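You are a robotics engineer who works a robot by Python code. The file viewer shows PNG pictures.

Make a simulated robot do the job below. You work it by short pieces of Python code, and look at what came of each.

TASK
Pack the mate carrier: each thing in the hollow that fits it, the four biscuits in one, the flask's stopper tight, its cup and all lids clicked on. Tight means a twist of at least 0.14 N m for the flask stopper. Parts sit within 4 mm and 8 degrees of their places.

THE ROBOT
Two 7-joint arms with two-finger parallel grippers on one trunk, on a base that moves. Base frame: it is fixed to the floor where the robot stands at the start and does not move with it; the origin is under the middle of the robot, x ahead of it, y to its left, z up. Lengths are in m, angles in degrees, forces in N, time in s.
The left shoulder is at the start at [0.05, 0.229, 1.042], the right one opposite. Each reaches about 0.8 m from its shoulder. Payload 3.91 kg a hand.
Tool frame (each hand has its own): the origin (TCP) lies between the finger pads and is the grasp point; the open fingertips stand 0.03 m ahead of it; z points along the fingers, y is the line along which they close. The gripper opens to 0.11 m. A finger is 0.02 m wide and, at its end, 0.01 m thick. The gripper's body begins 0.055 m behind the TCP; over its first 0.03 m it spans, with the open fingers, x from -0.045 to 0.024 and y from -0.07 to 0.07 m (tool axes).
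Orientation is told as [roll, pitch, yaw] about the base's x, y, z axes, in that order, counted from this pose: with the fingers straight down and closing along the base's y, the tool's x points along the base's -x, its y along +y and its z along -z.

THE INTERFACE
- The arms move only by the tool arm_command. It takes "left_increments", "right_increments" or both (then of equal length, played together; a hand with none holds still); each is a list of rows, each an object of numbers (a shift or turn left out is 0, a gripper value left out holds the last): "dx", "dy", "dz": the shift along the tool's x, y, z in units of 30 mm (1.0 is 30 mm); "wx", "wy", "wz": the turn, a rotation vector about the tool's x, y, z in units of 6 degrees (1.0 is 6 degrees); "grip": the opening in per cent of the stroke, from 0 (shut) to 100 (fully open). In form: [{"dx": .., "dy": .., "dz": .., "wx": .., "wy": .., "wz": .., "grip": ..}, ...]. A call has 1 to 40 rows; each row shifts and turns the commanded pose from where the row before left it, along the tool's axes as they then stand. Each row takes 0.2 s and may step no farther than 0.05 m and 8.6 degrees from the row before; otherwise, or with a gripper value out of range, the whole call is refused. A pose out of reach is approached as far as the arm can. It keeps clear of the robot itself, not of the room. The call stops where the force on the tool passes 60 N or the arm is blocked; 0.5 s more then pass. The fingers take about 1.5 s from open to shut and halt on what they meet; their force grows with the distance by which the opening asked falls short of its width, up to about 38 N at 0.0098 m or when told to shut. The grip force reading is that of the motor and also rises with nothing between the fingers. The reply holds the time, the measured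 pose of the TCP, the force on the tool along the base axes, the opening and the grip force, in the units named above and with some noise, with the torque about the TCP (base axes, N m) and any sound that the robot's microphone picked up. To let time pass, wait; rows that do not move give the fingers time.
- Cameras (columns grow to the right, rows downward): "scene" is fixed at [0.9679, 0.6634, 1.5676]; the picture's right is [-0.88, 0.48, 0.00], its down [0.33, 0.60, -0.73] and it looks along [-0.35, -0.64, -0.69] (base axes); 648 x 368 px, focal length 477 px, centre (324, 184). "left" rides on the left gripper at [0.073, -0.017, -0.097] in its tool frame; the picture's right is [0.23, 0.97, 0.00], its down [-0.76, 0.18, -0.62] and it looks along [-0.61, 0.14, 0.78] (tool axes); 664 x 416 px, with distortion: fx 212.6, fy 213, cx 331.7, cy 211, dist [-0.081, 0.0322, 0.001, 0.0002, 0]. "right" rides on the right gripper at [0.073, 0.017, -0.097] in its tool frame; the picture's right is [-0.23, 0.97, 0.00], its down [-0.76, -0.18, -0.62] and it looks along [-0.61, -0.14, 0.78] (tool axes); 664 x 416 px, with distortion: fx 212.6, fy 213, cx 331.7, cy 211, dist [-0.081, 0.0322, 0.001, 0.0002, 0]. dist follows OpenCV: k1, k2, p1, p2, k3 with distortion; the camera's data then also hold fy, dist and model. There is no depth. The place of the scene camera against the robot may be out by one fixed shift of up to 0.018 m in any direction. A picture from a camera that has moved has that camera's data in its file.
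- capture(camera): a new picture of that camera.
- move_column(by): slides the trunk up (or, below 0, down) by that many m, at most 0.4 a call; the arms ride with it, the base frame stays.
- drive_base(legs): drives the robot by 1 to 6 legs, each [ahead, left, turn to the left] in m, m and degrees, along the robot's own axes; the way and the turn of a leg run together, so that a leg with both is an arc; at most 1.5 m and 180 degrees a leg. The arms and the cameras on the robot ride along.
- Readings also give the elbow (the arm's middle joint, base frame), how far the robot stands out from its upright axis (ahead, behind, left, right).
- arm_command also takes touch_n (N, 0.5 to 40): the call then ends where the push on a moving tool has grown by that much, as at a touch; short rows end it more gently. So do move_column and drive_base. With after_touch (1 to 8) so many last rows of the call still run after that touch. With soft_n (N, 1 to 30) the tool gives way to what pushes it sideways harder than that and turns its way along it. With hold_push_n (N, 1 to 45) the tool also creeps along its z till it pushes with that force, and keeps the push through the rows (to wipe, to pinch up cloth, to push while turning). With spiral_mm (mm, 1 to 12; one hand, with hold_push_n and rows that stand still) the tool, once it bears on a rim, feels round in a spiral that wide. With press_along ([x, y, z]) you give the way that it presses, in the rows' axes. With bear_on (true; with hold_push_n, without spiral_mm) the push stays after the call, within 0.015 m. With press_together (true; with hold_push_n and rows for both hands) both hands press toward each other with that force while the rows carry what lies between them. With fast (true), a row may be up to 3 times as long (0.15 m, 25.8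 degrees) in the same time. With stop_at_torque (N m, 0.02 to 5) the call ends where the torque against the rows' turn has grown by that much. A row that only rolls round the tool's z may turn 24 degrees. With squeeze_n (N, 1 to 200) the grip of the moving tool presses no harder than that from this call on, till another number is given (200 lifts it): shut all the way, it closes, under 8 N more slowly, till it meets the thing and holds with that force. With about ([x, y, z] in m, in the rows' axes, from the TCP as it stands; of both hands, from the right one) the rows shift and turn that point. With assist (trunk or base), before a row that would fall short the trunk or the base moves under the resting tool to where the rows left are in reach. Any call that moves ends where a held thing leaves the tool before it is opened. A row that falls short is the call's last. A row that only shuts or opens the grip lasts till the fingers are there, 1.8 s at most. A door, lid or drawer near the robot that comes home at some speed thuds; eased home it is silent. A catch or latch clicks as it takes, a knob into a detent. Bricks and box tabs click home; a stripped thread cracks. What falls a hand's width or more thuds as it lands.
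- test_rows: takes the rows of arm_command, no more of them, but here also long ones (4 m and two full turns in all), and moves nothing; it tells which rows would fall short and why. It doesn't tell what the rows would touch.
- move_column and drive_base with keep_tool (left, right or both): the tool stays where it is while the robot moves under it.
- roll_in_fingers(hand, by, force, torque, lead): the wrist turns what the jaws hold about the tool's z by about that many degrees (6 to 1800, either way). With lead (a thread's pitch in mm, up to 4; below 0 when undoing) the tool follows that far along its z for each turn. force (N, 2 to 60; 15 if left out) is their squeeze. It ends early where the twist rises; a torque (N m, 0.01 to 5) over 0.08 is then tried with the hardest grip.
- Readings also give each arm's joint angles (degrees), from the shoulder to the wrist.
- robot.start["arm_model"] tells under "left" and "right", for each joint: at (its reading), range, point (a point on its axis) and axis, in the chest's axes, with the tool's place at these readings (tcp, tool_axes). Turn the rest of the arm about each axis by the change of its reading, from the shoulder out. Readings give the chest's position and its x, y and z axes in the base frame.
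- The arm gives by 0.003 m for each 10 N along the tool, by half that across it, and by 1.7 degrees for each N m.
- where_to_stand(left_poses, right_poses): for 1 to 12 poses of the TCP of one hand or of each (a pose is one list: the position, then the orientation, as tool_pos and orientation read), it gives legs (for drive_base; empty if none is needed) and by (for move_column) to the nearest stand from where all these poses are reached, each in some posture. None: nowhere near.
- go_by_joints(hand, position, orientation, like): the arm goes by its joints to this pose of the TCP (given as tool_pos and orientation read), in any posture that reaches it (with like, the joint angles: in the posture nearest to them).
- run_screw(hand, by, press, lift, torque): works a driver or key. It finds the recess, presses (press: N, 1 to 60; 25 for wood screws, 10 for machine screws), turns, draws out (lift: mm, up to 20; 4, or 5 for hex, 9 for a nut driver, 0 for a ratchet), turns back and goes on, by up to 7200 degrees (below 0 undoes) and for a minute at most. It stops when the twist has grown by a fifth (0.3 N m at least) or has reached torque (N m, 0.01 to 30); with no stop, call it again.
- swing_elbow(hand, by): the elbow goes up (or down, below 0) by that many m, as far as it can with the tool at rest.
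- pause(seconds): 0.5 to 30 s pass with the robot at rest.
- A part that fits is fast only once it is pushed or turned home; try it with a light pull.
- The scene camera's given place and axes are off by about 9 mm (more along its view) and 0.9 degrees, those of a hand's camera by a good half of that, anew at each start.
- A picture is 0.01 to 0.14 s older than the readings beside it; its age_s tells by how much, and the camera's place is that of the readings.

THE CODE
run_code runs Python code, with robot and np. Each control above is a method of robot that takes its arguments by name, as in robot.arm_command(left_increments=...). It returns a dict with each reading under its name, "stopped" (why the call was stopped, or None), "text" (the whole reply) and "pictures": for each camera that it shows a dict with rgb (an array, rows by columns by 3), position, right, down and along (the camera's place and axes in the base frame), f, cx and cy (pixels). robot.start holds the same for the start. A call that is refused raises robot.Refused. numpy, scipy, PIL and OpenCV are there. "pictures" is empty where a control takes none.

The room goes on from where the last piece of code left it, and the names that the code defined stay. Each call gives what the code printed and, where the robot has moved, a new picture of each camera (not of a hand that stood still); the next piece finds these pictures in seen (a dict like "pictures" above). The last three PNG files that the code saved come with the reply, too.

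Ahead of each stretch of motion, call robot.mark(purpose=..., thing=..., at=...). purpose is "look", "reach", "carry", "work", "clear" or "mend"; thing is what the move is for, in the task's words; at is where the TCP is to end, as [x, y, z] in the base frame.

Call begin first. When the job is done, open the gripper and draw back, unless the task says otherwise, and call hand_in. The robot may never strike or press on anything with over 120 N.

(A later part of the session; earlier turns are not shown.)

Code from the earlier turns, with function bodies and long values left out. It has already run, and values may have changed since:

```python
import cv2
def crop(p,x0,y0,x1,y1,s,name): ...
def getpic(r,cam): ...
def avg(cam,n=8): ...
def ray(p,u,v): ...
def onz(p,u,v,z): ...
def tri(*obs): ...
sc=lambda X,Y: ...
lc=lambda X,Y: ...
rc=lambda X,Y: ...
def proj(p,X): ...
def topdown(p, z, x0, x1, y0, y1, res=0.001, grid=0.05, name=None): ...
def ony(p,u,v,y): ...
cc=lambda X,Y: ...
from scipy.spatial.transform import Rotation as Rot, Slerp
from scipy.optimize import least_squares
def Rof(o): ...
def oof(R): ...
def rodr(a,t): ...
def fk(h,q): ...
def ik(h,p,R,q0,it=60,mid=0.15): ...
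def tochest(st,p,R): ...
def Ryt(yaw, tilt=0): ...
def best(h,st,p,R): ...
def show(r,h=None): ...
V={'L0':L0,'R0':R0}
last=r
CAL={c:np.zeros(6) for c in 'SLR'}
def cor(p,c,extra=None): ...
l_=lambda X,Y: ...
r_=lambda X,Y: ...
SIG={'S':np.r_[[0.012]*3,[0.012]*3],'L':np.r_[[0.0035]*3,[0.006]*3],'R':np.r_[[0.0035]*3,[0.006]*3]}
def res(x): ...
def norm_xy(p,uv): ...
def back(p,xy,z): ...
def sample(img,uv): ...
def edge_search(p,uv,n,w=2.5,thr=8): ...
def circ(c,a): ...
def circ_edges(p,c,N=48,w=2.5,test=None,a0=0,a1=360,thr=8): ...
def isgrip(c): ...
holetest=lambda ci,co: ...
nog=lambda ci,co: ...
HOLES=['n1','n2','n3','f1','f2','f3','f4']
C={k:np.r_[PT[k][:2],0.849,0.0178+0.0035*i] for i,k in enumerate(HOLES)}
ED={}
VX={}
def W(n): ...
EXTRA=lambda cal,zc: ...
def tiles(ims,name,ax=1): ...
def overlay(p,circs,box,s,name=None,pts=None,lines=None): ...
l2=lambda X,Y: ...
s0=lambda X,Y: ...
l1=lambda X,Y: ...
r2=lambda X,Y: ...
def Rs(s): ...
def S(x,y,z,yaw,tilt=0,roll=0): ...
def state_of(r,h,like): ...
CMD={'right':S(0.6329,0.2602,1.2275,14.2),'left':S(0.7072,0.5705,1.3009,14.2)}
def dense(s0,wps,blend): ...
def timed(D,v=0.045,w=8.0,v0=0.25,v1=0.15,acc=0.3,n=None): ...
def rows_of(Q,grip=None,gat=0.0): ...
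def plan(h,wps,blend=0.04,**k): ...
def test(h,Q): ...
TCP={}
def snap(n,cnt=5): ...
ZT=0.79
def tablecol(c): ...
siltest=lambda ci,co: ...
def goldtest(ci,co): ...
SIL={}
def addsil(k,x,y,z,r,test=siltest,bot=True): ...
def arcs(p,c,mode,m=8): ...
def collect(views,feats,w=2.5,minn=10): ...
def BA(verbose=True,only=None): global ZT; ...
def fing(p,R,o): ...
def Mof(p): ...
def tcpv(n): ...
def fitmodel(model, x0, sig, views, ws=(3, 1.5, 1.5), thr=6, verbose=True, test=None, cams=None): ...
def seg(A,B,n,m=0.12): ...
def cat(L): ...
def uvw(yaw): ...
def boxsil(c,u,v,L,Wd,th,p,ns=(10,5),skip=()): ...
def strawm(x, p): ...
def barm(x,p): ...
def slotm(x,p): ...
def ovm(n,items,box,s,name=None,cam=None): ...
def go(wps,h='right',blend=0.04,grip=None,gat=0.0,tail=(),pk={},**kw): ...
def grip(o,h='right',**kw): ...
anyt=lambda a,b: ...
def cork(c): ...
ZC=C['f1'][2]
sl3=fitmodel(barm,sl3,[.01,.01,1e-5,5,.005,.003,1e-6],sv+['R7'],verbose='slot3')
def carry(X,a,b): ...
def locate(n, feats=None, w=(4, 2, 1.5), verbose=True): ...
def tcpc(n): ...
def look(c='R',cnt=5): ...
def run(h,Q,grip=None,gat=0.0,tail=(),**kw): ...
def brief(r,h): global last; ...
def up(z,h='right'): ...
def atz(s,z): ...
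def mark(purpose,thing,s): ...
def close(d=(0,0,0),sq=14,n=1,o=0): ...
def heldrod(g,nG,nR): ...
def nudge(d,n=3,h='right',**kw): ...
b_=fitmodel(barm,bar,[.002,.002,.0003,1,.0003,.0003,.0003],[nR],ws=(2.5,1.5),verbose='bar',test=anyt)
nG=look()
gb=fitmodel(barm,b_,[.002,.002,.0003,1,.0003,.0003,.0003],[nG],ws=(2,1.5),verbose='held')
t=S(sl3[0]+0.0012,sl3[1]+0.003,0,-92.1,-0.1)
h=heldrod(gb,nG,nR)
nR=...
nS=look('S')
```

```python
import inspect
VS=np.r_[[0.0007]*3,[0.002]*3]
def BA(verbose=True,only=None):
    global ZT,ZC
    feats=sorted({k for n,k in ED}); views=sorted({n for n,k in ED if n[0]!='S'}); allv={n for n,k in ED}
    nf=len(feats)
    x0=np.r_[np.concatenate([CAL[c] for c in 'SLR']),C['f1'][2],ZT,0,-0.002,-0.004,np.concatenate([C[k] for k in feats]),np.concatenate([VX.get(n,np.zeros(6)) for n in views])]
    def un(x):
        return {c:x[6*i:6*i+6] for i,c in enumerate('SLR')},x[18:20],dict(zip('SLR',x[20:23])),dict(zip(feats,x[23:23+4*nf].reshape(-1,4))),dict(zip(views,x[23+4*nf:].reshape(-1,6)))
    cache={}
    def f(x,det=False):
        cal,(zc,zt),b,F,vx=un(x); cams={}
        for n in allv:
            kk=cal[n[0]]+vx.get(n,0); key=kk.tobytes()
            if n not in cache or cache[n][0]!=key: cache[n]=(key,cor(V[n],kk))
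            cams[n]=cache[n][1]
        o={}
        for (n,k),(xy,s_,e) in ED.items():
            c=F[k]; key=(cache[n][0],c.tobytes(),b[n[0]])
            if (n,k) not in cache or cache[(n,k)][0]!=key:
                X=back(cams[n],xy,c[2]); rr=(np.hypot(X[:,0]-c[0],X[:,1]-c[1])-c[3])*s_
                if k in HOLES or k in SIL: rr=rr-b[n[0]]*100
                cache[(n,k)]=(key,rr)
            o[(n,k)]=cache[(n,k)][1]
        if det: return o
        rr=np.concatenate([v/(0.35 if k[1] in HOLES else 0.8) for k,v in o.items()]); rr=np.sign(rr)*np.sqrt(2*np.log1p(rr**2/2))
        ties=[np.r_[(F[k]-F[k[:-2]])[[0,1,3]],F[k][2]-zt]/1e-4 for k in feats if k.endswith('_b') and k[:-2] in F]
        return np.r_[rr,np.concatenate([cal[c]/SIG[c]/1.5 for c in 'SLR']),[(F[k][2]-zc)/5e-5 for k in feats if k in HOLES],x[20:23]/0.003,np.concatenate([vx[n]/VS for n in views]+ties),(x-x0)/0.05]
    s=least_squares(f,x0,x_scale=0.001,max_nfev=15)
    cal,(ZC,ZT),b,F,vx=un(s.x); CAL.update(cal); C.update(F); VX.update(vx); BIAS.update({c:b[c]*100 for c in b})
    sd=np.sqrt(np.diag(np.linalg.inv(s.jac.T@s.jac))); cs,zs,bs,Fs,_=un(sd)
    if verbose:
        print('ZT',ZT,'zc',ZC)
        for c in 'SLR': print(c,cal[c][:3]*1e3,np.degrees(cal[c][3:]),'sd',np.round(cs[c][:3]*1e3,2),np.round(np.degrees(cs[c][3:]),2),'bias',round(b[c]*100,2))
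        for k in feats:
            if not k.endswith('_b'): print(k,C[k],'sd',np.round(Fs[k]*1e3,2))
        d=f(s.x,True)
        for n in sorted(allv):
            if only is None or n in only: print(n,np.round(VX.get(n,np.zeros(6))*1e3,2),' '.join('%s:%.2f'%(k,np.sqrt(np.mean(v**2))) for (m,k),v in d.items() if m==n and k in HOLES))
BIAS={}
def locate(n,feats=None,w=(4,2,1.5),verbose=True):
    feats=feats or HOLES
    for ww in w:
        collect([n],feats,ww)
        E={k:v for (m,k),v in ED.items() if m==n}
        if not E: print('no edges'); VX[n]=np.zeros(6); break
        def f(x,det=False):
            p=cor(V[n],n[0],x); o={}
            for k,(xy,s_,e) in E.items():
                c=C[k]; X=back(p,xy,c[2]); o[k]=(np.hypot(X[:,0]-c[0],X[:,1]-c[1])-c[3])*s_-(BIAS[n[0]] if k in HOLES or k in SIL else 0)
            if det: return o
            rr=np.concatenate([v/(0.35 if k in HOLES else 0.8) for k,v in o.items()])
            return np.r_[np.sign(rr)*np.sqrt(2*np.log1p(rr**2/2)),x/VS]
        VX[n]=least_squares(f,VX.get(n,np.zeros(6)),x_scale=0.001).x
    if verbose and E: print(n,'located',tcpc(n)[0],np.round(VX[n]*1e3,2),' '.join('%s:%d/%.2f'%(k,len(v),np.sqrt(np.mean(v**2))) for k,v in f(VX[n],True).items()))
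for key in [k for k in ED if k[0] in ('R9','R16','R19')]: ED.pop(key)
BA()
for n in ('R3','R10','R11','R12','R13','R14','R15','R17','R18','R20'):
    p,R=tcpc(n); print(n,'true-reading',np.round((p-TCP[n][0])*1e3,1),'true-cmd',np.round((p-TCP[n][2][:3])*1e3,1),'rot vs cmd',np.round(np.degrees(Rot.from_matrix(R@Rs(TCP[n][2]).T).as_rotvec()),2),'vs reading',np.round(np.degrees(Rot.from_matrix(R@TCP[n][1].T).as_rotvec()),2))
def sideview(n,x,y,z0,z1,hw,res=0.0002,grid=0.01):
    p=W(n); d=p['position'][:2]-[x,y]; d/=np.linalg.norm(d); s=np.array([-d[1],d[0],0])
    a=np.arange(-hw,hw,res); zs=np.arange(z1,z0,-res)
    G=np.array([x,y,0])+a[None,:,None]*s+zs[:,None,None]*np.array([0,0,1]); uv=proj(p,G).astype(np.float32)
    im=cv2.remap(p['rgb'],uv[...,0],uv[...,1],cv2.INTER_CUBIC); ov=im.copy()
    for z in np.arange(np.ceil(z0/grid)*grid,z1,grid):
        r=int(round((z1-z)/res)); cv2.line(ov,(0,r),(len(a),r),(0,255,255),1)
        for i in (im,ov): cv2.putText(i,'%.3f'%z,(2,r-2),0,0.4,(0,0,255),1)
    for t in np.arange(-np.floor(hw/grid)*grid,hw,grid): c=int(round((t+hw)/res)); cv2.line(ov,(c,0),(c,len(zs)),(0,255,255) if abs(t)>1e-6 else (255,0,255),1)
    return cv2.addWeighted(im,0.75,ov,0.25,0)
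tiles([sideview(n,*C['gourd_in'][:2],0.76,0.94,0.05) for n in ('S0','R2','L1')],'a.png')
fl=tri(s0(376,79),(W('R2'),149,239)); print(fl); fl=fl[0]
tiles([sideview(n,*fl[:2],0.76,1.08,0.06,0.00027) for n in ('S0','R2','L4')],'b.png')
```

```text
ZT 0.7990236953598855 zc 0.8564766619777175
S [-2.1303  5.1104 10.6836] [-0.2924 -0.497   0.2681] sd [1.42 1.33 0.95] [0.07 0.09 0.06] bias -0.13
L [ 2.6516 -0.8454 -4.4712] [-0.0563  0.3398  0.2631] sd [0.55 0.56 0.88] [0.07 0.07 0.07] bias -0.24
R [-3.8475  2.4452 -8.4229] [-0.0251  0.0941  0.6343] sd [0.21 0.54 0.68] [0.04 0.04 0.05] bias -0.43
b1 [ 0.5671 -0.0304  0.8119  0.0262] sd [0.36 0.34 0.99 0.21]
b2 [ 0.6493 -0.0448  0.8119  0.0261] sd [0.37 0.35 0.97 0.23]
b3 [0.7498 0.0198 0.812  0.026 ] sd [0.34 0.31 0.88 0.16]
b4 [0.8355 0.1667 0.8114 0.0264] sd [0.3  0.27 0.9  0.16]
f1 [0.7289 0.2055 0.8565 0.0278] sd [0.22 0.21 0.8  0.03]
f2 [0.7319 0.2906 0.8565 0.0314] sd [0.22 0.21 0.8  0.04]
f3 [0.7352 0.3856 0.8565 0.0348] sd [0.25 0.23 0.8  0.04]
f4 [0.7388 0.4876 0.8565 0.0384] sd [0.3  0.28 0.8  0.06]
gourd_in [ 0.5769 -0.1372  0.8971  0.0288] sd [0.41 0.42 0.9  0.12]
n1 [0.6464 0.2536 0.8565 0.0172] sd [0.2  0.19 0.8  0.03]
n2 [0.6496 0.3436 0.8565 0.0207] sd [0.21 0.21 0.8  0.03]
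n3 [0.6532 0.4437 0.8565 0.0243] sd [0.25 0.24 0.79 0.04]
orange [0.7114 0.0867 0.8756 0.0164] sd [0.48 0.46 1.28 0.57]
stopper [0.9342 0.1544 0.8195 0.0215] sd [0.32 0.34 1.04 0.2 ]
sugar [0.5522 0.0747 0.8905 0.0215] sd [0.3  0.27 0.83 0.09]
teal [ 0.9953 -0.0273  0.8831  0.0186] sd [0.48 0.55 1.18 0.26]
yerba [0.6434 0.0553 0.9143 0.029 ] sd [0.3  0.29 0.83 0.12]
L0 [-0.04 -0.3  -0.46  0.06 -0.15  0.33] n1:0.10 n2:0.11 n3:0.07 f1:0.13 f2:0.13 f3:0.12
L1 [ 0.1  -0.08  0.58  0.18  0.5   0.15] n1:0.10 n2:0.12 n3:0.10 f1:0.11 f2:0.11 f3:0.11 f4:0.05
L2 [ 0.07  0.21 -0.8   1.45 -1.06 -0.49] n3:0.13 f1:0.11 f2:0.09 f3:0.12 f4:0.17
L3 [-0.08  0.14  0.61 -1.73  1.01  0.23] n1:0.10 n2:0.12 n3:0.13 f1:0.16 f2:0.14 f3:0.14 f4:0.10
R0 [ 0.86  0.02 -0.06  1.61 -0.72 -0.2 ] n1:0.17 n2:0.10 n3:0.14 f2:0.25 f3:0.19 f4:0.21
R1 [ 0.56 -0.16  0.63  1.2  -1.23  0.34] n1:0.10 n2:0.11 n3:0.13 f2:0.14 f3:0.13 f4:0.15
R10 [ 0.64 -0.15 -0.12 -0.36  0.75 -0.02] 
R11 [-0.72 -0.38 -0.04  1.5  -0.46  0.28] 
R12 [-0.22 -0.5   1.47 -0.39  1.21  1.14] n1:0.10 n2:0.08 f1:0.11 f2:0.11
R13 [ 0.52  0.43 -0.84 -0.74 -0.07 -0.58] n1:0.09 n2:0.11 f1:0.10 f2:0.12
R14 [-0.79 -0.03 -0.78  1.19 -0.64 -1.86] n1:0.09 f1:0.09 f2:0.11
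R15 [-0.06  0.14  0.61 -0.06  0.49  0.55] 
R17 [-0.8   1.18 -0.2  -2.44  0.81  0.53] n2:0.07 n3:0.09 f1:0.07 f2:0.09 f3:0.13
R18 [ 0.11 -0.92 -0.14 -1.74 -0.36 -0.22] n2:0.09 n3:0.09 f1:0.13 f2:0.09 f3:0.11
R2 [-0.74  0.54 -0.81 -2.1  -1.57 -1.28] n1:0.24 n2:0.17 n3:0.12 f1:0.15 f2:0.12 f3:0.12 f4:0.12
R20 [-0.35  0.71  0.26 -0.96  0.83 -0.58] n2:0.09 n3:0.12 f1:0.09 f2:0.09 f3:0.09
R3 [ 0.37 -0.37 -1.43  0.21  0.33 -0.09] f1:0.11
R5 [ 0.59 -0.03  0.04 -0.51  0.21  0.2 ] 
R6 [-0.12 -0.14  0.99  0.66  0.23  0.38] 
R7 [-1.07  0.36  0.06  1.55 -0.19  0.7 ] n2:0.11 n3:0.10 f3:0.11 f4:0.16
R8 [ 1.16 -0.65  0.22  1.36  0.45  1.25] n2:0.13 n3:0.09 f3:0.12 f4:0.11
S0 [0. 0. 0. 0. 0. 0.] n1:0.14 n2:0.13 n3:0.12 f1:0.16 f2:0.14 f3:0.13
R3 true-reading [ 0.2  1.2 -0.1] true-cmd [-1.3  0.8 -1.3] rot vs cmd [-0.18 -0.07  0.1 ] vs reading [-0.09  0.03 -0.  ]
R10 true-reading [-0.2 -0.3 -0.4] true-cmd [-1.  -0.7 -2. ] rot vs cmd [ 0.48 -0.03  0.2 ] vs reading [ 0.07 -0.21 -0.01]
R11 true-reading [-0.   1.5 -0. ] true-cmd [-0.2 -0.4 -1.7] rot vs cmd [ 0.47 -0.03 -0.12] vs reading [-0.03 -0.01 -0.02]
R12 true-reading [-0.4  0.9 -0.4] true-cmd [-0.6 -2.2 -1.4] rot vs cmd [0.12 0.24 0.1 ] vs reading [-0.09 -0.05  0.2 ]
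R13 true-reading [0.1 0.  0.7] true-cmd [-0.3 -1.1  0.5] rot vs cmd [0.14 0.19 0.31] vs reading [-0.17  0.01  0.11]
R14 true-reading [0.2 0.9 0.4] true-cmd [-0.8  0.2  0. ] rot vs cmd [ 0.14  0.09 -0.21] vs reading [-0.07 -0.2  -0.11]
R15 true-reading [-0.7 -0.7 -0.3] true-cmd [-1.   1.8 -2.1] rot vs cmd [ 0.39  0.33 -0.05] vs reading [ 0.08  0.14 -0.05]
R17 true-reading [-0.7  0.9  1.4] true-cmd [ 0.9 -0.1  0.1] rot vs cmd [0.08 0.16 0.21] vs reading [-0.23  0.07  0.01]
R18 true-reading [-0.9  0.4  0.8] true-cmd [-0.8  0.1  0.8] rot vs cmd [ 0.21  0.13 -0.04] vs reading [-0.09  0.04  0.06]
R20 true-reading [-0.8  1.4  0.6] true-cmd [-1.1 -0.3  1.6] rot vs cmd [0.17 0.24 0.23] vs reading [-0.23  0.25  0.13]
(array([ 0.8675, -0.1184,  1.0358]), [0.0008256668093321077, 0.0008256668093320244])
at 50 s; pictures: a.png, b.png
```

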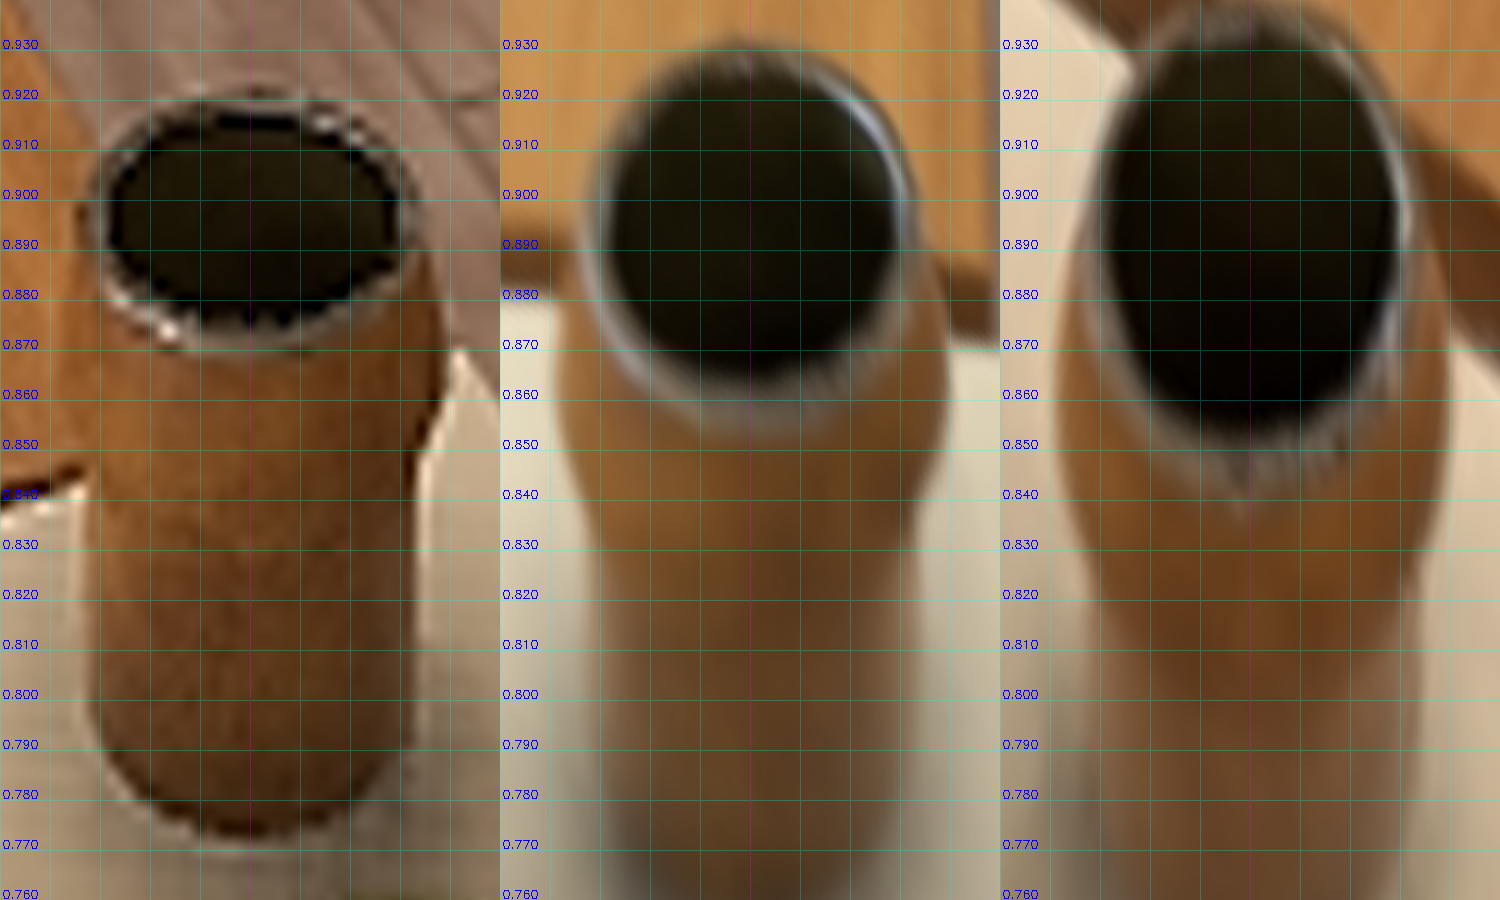

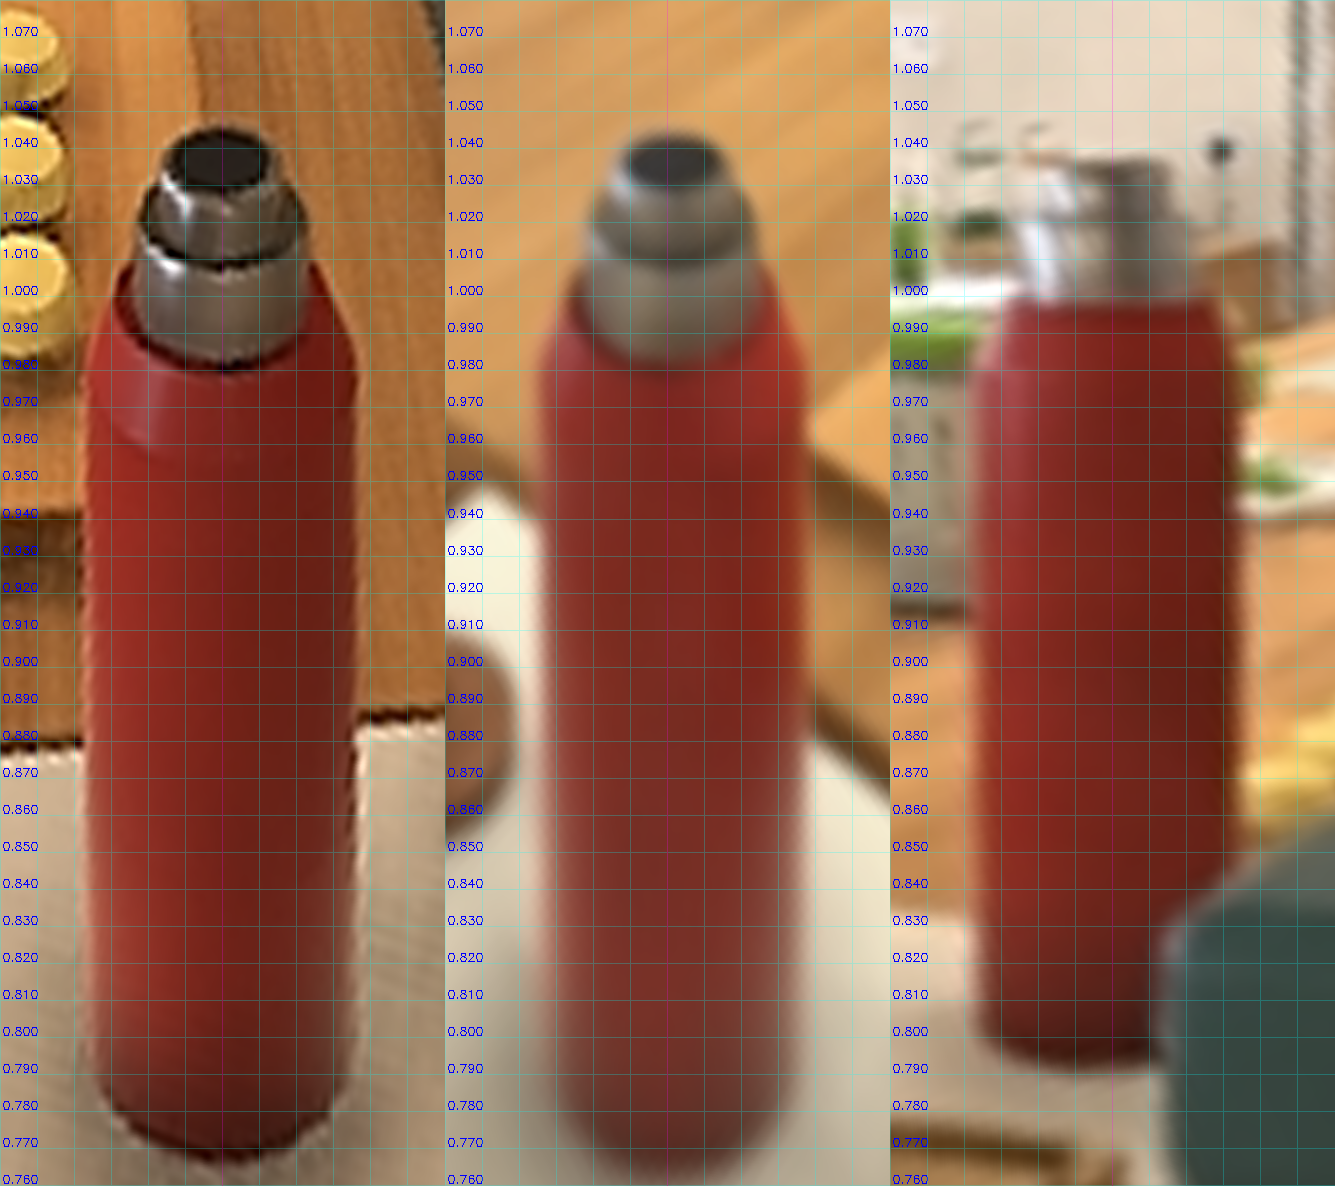

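```python
TIP=0.0315
OBJ={'gourd':(0.577,-0.137,0.039,0.897),'yerba':(0.6434,0.0553,0.0295,0.9143),'sugar':(0.5522,0.0747,0.0225,0.8905),'orange':(0.7114,0.0867,0.0155,0.877),'teal':(0.9953,-0.0273,0.019,0.883),
'flask':(0.8675,-0.1184,0.0365,1.0),'neck':(0.8675,-0.1184,0.024,1.036),'cup':(0.759,-0.154,0.028,0.853),'stopper':(0.9342,0.1544,0.0215,0.82),
'lidS':(0.678,-0.122,0.026,0.825),'lidO':(0.764,-0.07,0.019,0.825),'lidT':(0.845,0.25,0.023,0.825),'lidY':(0.984,-0.133,0.033,0.825)}
for k in ('b1','b2','b3','b4'): OBJ[k]=(C[k][0],C[k][1],0.026,0.812)
def boxpts(x,y,z,st=0.006):
    g=[np.linspace(a,b,max(2,int(abs(b-a)/st)+1)) for a,b in (x,y,z)]; G=np.stack(np.meshgrid(*g,indexing='ij'),-1)
    m=np.ones(G.shape[:3],bool); m[1:-1,1:-1,1:-1]=False; return G[m]
def grippts(o):
    P=[boxpts((-.025,.024),(-.07,.07),(-.085,-.055)),boxpts((-.047,-.02),(-.025,.025),(-.1,-.055)),boxpts((-.04,.04),(-.075,.075),(-.13,-.085)),boxpts((.04,.1),(-.01,.045),(-.13,-.08)),boxpts((-.05,.05),(-.05,.05),(-.24,-.13),0.012)]
    for s in (1,-1): P+=[boxpts((-.01,.01),(s*o/2,s*(o/2+.01)),(0,TIP),0.004),boxpts((-.011,.011),(s*o/2,s*(o/2+.016)),(-.055,0.003),0.004)]
    return np.concatenate(P)
def clear_of(Q,o,skip=(),held=None,until=None,verbose=True):
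    P=grippts(o); best={}
    D=np.concatenate([np.linspace(a,b,4)[1:] for a,b in zip(Q[:-1],Q[1:])])
    for s in D:
        X=P@Rs(s).T+s[:3]
        if held: X=np.vstack([X,circ([s[0],s[1],s[2]-held[1],held[0]],np.linspace(0,6.28,24))])
        for k,(x,y,r,z) in OBJ.items():
            if k in skip: continue
            a=np.hypot(X[:,0]-x,X[:,1]-y)-r; b=X[:,2]-z; d=np.where((a>0)&(b>0),np.hypot(a,b),np.maximum(a,b)).min()
            if d<best.get(k,(9,))[0]: best[k]=(d,s[:3])
        a=np.maximum(np.abs(X[:,0]-0.672)-0.125,np.abs(X[:,1]-0.355)-0.2); d=np.maximum(a,X[:,2]-ZC).min()
        if d<best.get('carrier',(9,))[0]: best['carrier']=(d,s[:3])
    if verbose: print('clearance:',['%s %.0fmm@%s'%(k,v[0]*1e3,np.round(v[1],2)) for k,v in sorted(best.items(),key=lambda kv:kv[1][0])[:4]])
    return min(v[0] for k,v in best.items() if k!='carrier'),best['carrier'][0]
def goc(wps,o,skip=(),held=None,blend=0.04,grip=None,gat=0.0,pk={},dry=False,minc=0.008,**kw):
    Q=plan('right',wps,blend,**pk); a,b=clear_of(Q,o,skip,held); t=test('right',Q)
    if dry: print(len(Q),t); return Q
    assert a>minc and b>-0.002,'clearance'; assert t=='every row is in reach',t
    return run('right',Q,grip,gat,**kw)
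BIASC=np.array([0.0006,0.0003,0.0006,0,0,0])
g=S(0.5769,-0.1372,0.8865,-92)+BIASC
mark('reach','gourd',g)
goc([up(0.985),S(0.68,0.10,0.995,-92),atz(g,0.985),g],0.098,skip=['gourd'],blend=[(0.07,0.1),0.13,(0.1,0.045)],grip=0.098,gat=0.2)
nR=look()
```

```text
clearance: ['carrier 6mm@[0.57 0.36 0.89]', 'lidS 34mm@[ 0.58 -0.14  0.89]', 'yerba 48mm@[0.65 0.06 0.99]', 'sugar 72mm@[0.65 0.05 0.99]']
right t 54.3 | pos [ 0.5769 -0.1384  0.886 ] [-91.8   0.3   0.1] dev mm [-0.6 -1.5 -1.1] F [0.1, 0.2, 0.4] T [0.01, -0.01, -0.01] open 0.0976 gf 0.1 
   elbow [0.2943, -0.2297, 1.1317] q [101.0, 125.0, -117.2, 129.6, -106.2, 80.2, -66.7] chest z 1.1733
R21 tcp by cam [ 0.5759 -0.1391  0.8864] vs cmd [-1.6 -2.2 -0.7]
at 54 s; pictures: scene, right
```

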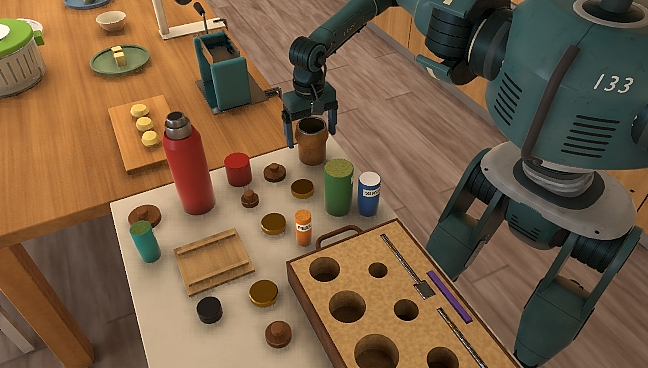

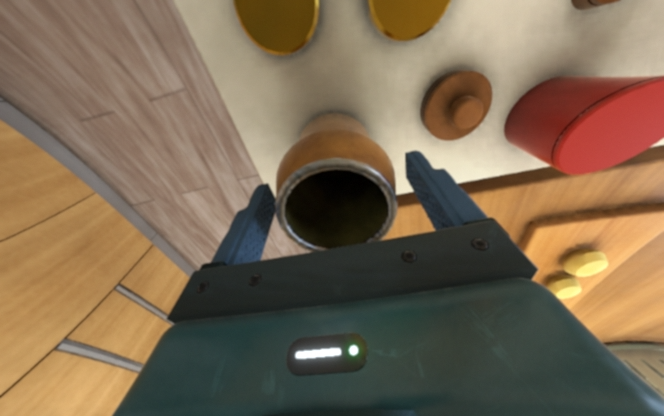

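```python
nS=look('S'); nL=look('L')
d=np.abs(V[nS]['rgb'].astype(int)-V['S0']['rgb']).sum(2)
tiles([np.array(crop(V[nS],100,90,420,368,3,'a.png')),np.array(crop(np.repeat(np.clip(d*2,0,255).astype(np.uint8)[...,None],3,2),100,90,520,368,3,'a.png'))],'a.png')
def circm(x,p):
    a=np.linspace(0,2*np.pi,60,endpoint=False); return circ(x,a),np.stack([-np.sin(a),np.cos(a),0*a],1)
y0=np.r_[onz(W(nS),338.5,168,C['yerba'][2]),0.029]
y1=fitmodel(circm,y0,[.01,.01,1e-5,1e-4],[nS],verbose='yerba now',test=anyt); print('shift',y1-C['yerba'])
for k in ('sugar','gourd_in','f1','n1'): fitmodel(circm,C[k],[.01,.01,1e-5,1e-4],[nS],verbose=k,test=anyt,ws=(1.5,1.2))
crop(V[nL],300,20,560,200,5,'b.png')
print(last['text'])
```

```text
yerba now [0.6035 0.0379 0.9143 0.029 ] sd [0.0002 0.0003 0.     0.0001] S10:59/0.35
shift [-0.0399 -0.0174  0.      0.    ]
sugar [0.5521 0.0745 0.8905 0.0214] sd [0.0002 0.0002 0.     0.0001] S10:60/0.15
gourd_in [ 0.5768 -0.1365  0.8971  0.0288] sd [0.0003 0.0004 0.     0.0001] S10:53/0.50
f1 [0.7287 0.2054 0.8565 0.0277] sd [0.0002 0.0002 0.     0.0001] S10:60/0.17
n1 [0.6464 0.2535 0.8565 0.0172] sd [0.0002 0.0002 0.     0.0001] S10:60/0.13
clock: 54.3
left_tool_pos: [0.5974, 0.6931, 0.9918]
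left_orientation: [1.2, 79.8, 126.2]
left_contact_force: [0.1, 0.4, -0.1]
left_torque: [0.0, 0.0, 0.0]
left_opening: 0.1103
left_grip_force: 0.1
left_joint angles: [96.3, 88.0, -124.1, 98.4, 1.8, 56.8, -116.1]
left_elbow: [0.2265, 0.8131, 1.1659]
right_tool_pos: [0.5769, -0.1384, 0.886]
right_orientation: [-0.1, 0.3, -91.8]
right_contact_force: [0.1, 0.2, 0.4]
right_torque: [0.01, -0.01, -0.01]
right_opening: 0.0976
right_grip_force: 0.1
right_joint angles: [101.0, 125.0, -117.2, 129.6, -106.2, 80.2, -66.7]
right_elbow: [0.2943, -0.2297, 1.1317]
right joints allow a turn about the tool's z of: [250.0, -110.0]
trunk travel left (down, up): [-0.392, 0.111]
robot x, y, heading: [0.2803, 0.2738, 13.9]
stands out: [0.482, 0.295, 0.59, 0.557]
chest position: [0.281, 0.2728, 1.1733]
chest axes: [[0.9696, 0.2447, 0.0001], [-0.2447, 0.9696, 0.0], [-0.0001, 0.0, 1.0]]
at 54 s; pictures: b.png
```

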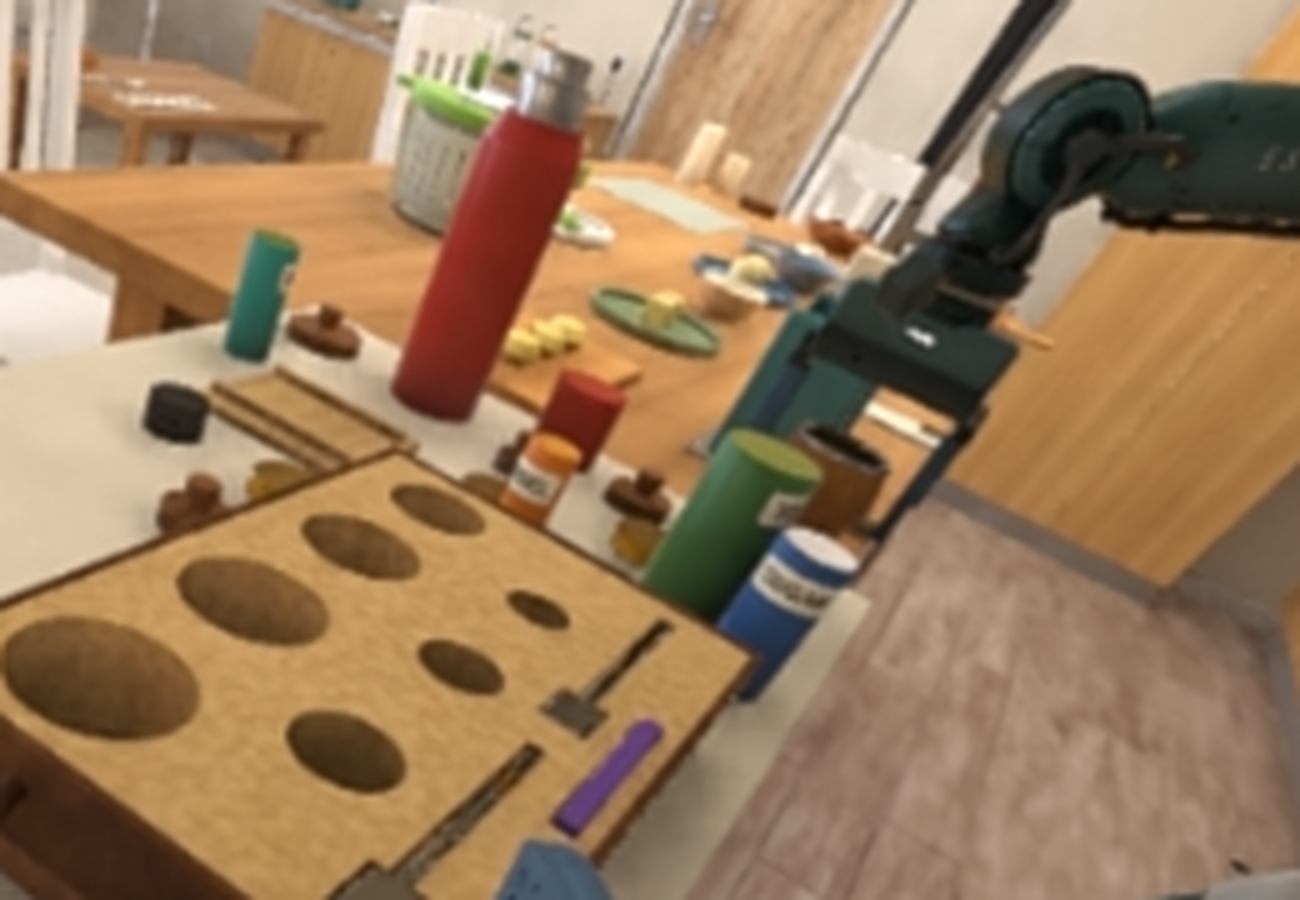

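```python
OBJ['yerba']=(y1[0],y1[1],0.0295,0.9143)
gt=lambda a,b:(np.minimum(a.max(1),b.max(1))<50)&(np.maximum(a.max(1),b.max(1))>55)
gi=fitmodel(circm,C['gourd_in'],[.004,.004,.001,.0005],['R21'],ws=(5,2,1.5),verbose='gourd rim',test=gt); print('rel',gi[:3]-tcpv('R21')[0])
close(np.r_[(gi[:3]-tcpv('R21')[0])[:2]*0.6,0],sq=25)
nG=look()
gi=fitmodel(circm,gi,[.004,.004,.001,.0001],[nG],ws=(4,2,1.5),verbose='gourd rim',test=gt); print('rel',gi[:3]-tcpv(nG)[0])
assert last['right_opening']>0.06
t=S(*C['f3'][:2],0,-92)+BIASC; t[:2]-=(gi[:3]-tcpv(nG)[0])[:2]
hb=0.8865-ZT
mark('carry','gourd',atz(t,ZC-0.05+hb))
goc([up(1.045),S(0.72,0.06,1.045,-92),atz(t,1.02),atz(t,ZC+hb+0.012)],0.078,skip=['gourd'],held=(0.036,hb),blend=[(0.09,0.06),0.1,(0.08,0.05)])
nR=look(); locate(nR); nL=look('L'); nS=look('S')
g2=fitmodel(circm,np.r_[carry(gi[:3],nG,nR),gi[3]],[.004,.004,.002,.0001],[nR],ws=(4,2,1.5),verbose='rim now',test=gt)
base=carry([gi[0],gi[1],ZT],nG,nR); print('pred top',carry(gi[:3],nG,nR),'base',base,'hole',C['f3'])
cs=[np.r_[base,0.033],g2,C['f3']]
overlay(W(nR),cs,(220,40,460,270),4,'a.png'); VX[nL]=VX['L3']; locate(nL)
tiles([overlay(W(nL),cs,(310,70,410,170),8),overlay(W(nS),cs,(335,268,435,368),8)],'b.png')
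```

```text
gourd rim [ 0.5753 -0.138   0.8975  0.029 ] sd [0.0002 0.0007 0.0008 0.0003] R21:46/0.37
rel [-0.0006  0.0011  0.0111]
right t 55.7 | pos [ 0.5774 -0.1366  0.8863] [-91.8   0.3   0.2] dev mm [ 0.3 -0.4 -0.8] F [-0.7, 0.3, -0.6] T [-0.02, 0.0, 0.01] open 0.0777 gf 23.2 
   elbow [0.2976, -0.2312, 1.1319] q [100.9, 124.8, -117.2, 129.9, -106.3, 80.2, -66.1] chest z 1.1733
R22 tcp by cam [ 0.5779 -0.1362  0.8862] vs cmd [ 0.8  0.  -0.9]
gourd rim [ 0.5782 -0.1368  0.897   0.029 ] sd [0.0001 0.0003 0.0004 0.0001] R22:44/0.31
rel [ 0.0003 -0.0007  0.0108]
clearance: ['carrier 12mm@[0.74 0.39 0.96]', 'lidS 40mm@[ 0.58 -0.14  0.89]', 'b1 44mm@[ 0.58 -0.14  0.89]', 'yerba 46mm@[ 0.67 -0.    1.04]']
right t 59.9 | pos [0.7368 0.3857 0.958 ] [-91.8   0.3   0.2] dev mm [ 1.2 -0.9  2. ] F [0.7, 0.9, -1.6] T [-0.01, -0.02, 0.0] open 0.0777 gf 22.8 
   elbow [0.6995, 0.0871, 1.1632] q [88.4, 13.5, -92.2, 85.1, -91.1, 86.9, -2.3] chest z 1.1719
R23 tcp by cam [0.7364 0.3868 0.9565] vs cmd [0.9 0.2 0.6]
R23 located [0.7363 0.3874 0.9589] [-0.03  0.93 -2.19 -0.89 -2.    1.33] n1:15/0.17 n2:13/0.13 n3:48/0.13 f3:17/0.25 f4:27/0.20
rim now [0.7367 0.3868 0.97   0.029 ] sd [0.0001 0.0003 0.0004 0.0001] R23:43/0.33
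pred top [0.7366 0.3868 0.9696] base [0.7365 0.3866 0.8717] hole [0.7352 0.3856 0.8565 0.0348]
L8 located [0.5963 0.6965 0.9902] [-0.04  0.49  0.61 -1.46  0.6  -0.3 ] n1:48/0.12 n2:48/0.11 n3:48/0.13 f1:32/0.11 f2:26/0.11 f3:33/0.13 f4:48/0.15
at 60 s; pictures: scene, right, a.png, b.png
```

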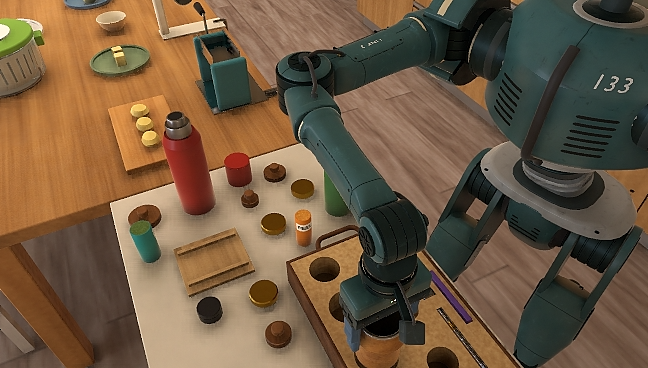

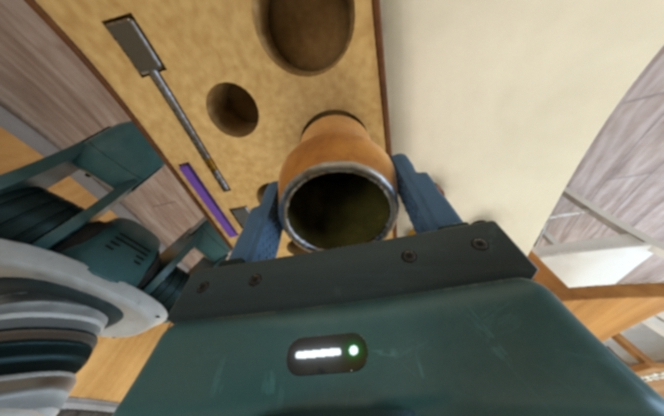

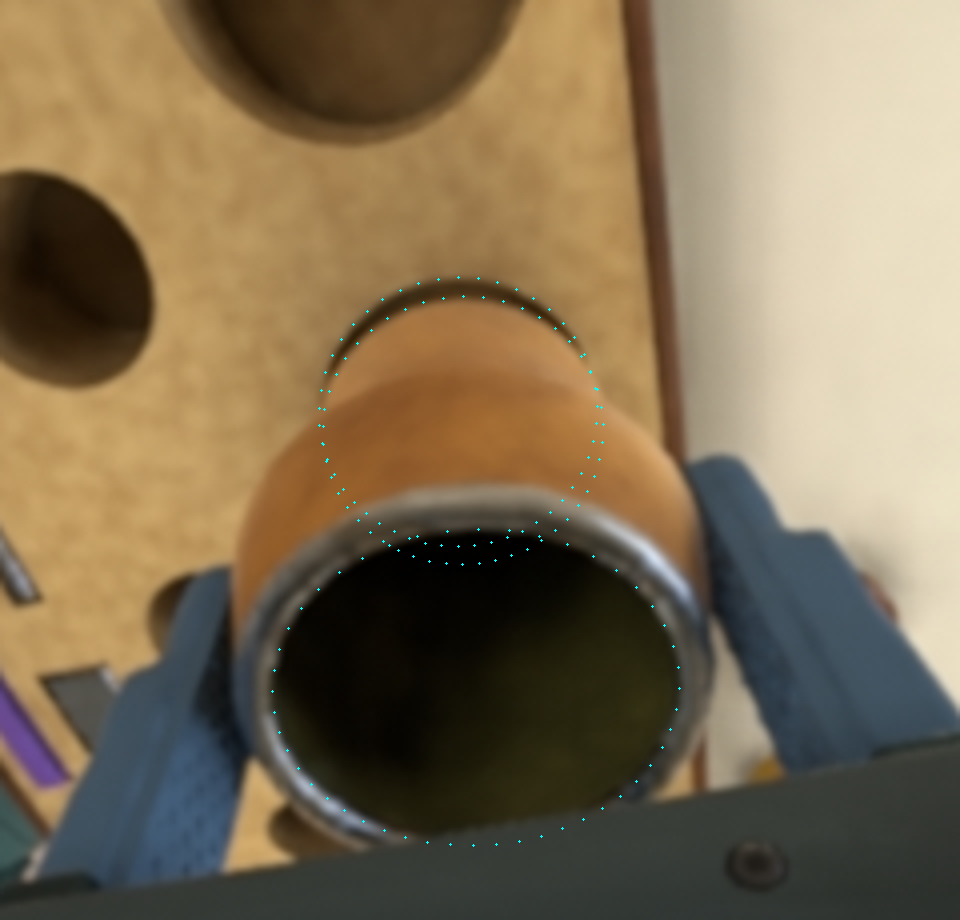

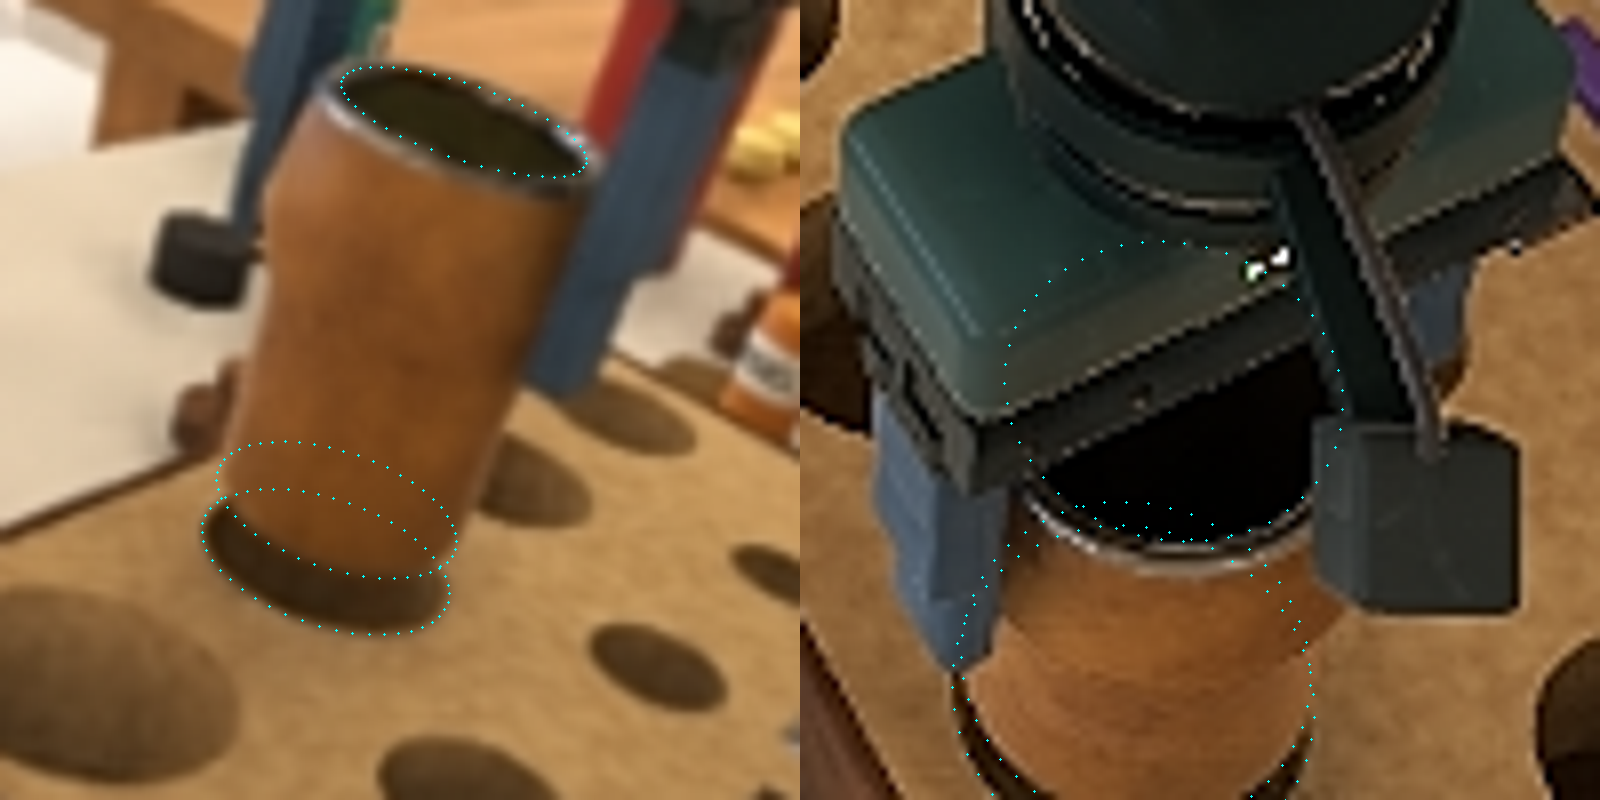

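```python
TYP=np.array([-0.0005,-0.0002])
def corr(togo,n,k=0.55):
    dev=tcpc(n)[0][:2]-CMD['right'][:2]; d=np.array(togo[:2])+k*(dev-TYP); print('to go',np.round(np.array(togo)*1e3,1),'corr',np.round(d*1e3,1)); return d
def lower(dxy,dz,first=0.008,step=0.005,touch=5,drot=(0,0,0),**kw):
    c=CMD['right']; a=c.copy(); a[:2]+=dxy; a[2]-=first; a[3:]+=drot; b=a.copy(); b[2]=c[2]-dz
    n=max(1,int(np.ceil((dz-first)/step)))
    return run('right',np.vstack([np.linspace(c,a,3),np.linspace(a,b,n+1)[1:]]),touch_n=touch,**kw)
r=lower(corr(C['f3'][:3]-base,nR),base[2]-(ZC-0.05)+0.003)
nR=look(); locate(nR); base=carry([gi[0],gi[1],ZT],nG,nR); print('base',base,'depth',ZC-base[2])
```

```text
to go [ -1.3  -1.  -15.2] corr [-0.6 -0.5]
right t 63.5 | pos [0.735  0.3855 0.8937] [-91.8   0.3   0.2] dev mm [ 0.  -0.6  6. ] F [0.2, 0.2, 1.2] T [0.02, -0.05, 0.02] open 0.0777 gf 22.4 
   elbow [0.6923, 0.0891, 1.1282] q [82.6, 12.7, -96.0, 83.3, -96.2, 81.2, -2.6] chest z 1.1718
   >> stopped in row 15 (right hand): the force on the tool changed by as much as was asked; the commanded pose now lies on the row's line, as far along as the tool got
R24 tcp by cam [0.7334 0.3862 0.8942] vs cmd [-1.6  0.1  0.5]
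R24 located [0.7338 0.3865 0.8937] [ 0.37 -0.5   0.14  0.61 -0.28  1.5 ] n3:48/0.12 f4:21/0.29
base [0.7341 0.386  0.8065] depth 0.04994449899959508
at 64 s; pictures: scene, right
```

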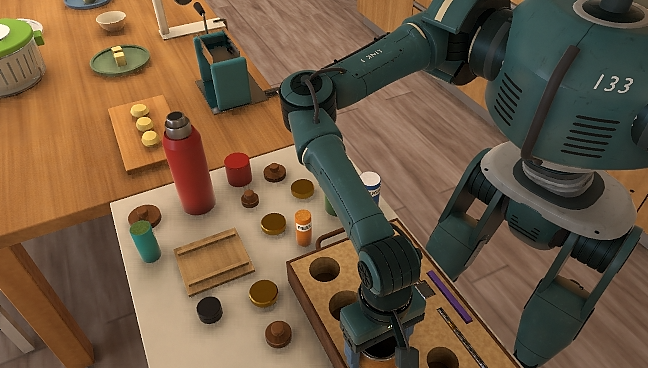

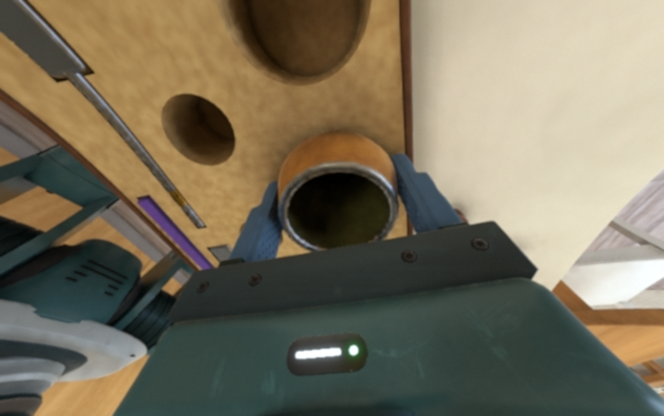

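```python
def dropfeat(k):
    for kk in (k,k+'_b'):
        if kk in LIVE: LIVE.remove(kk)
LIVE=HOLES+['b1','b1_b','b2','b2_b','b3','b3_b','b4','b4_b','teal','teal_b','stopper','stopper_b','sugar']
dropfeat('f3'); OBJ['gourd']=(*C['f3'][:2],0.039,0.905)
mark('clear','gourd',up(0.98)); grip(0.094)
g=S(y1[0],y1[1],0.962,-60)+BIASC
mark('reach','yerba tin',atz(g,0.914))
goc([up(1.0),atz(g,1.0),g],0.094,skip=['gourd'],blend=[(0.06,0.06),(0.1,0.035)],grip=0.078,gat=0.45)
nR=look(); locate(nR,LIVE)
yt=lambda a,b:(a[:,1]>a[:,0]*1.02)&(a[:,1]>a[:,2]*1.3)|(b[:,1]>b[:,0]*1.02)&(b[:,1]>b[:,2]*1.3)
yi=fitmodel(circm,y1,[.004,.004,.001,.0005],[nR],ws=(5,2,1.5),verbose='yerba top',test=yt); print('rel',yi[:3]-tcpc(nR)[0])
overlay(W(nR),[yi],(220,40,460,270),4,'a.png');
```

```text
right t 64.1 | pos [0.735  0.3854 0.8936] [-91.8   0.3   0.2] dev mm [ 0.  -0.7 -0. ] F [-0.3, 0.6, 0.7] T [0.01, -0.02, 0.03] open 0.0935 gf 0.0 
   elbow [0.6923, 0.0891, 1.1282] q [82.6, 12.8, -96.0, 83.3, -96.2, 81.2, -2.6] chest z 1.1718
   >> left_mean force: [0.03, 0.04, 0.24]
   >> right_mean force: [-0.28, 0.15, 0.39]
clearance: ['carrier 11mm@[0.73 0.39 0.9 ]', 'yerba 24mm@[0.6  0.04 0.96]', 'sugar 50mm@[0.6  0.04 0.96]', 'orange 70mm@[0.6  0.04 0.96]']
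Traceback (most recent call last):
  File "code37", line 10, in <module>
    goc([up(1.0),atz(g,1.0),g],0.094,skip=['gourd'],blend=[(0.06,0.06),(0.1,0.035)],grip=0.078,gat=0.45)
    ~~~^^^^^^^^^^^^^^^^^^^^^^^^^^^^^^^^^^^^^^^^^^^^^^^^^^^^^^^^^^^^^^^^^^^^^^^^^^^^^^^^^^^^^^^^^^^^^^^^^
  File "code33", line 31, in goc
    assert a>minc and b>-0.002,'clearance'; assert t=='every row is in reach',t
                                                   ^^^^^^^^^^^^^^^^^^^^^^^^^^
AssertionError: right hand would fall short: row 12 (row 12: joint 4 at its end (1 is at the shoulder); short by 0.018 m and 1.0 degrees; the last pose is in reach with the trunk moved by 0.05 m; with assist the robot looks for a place from which the rows are in reach)
at 64 s; pictures: scene, right
```

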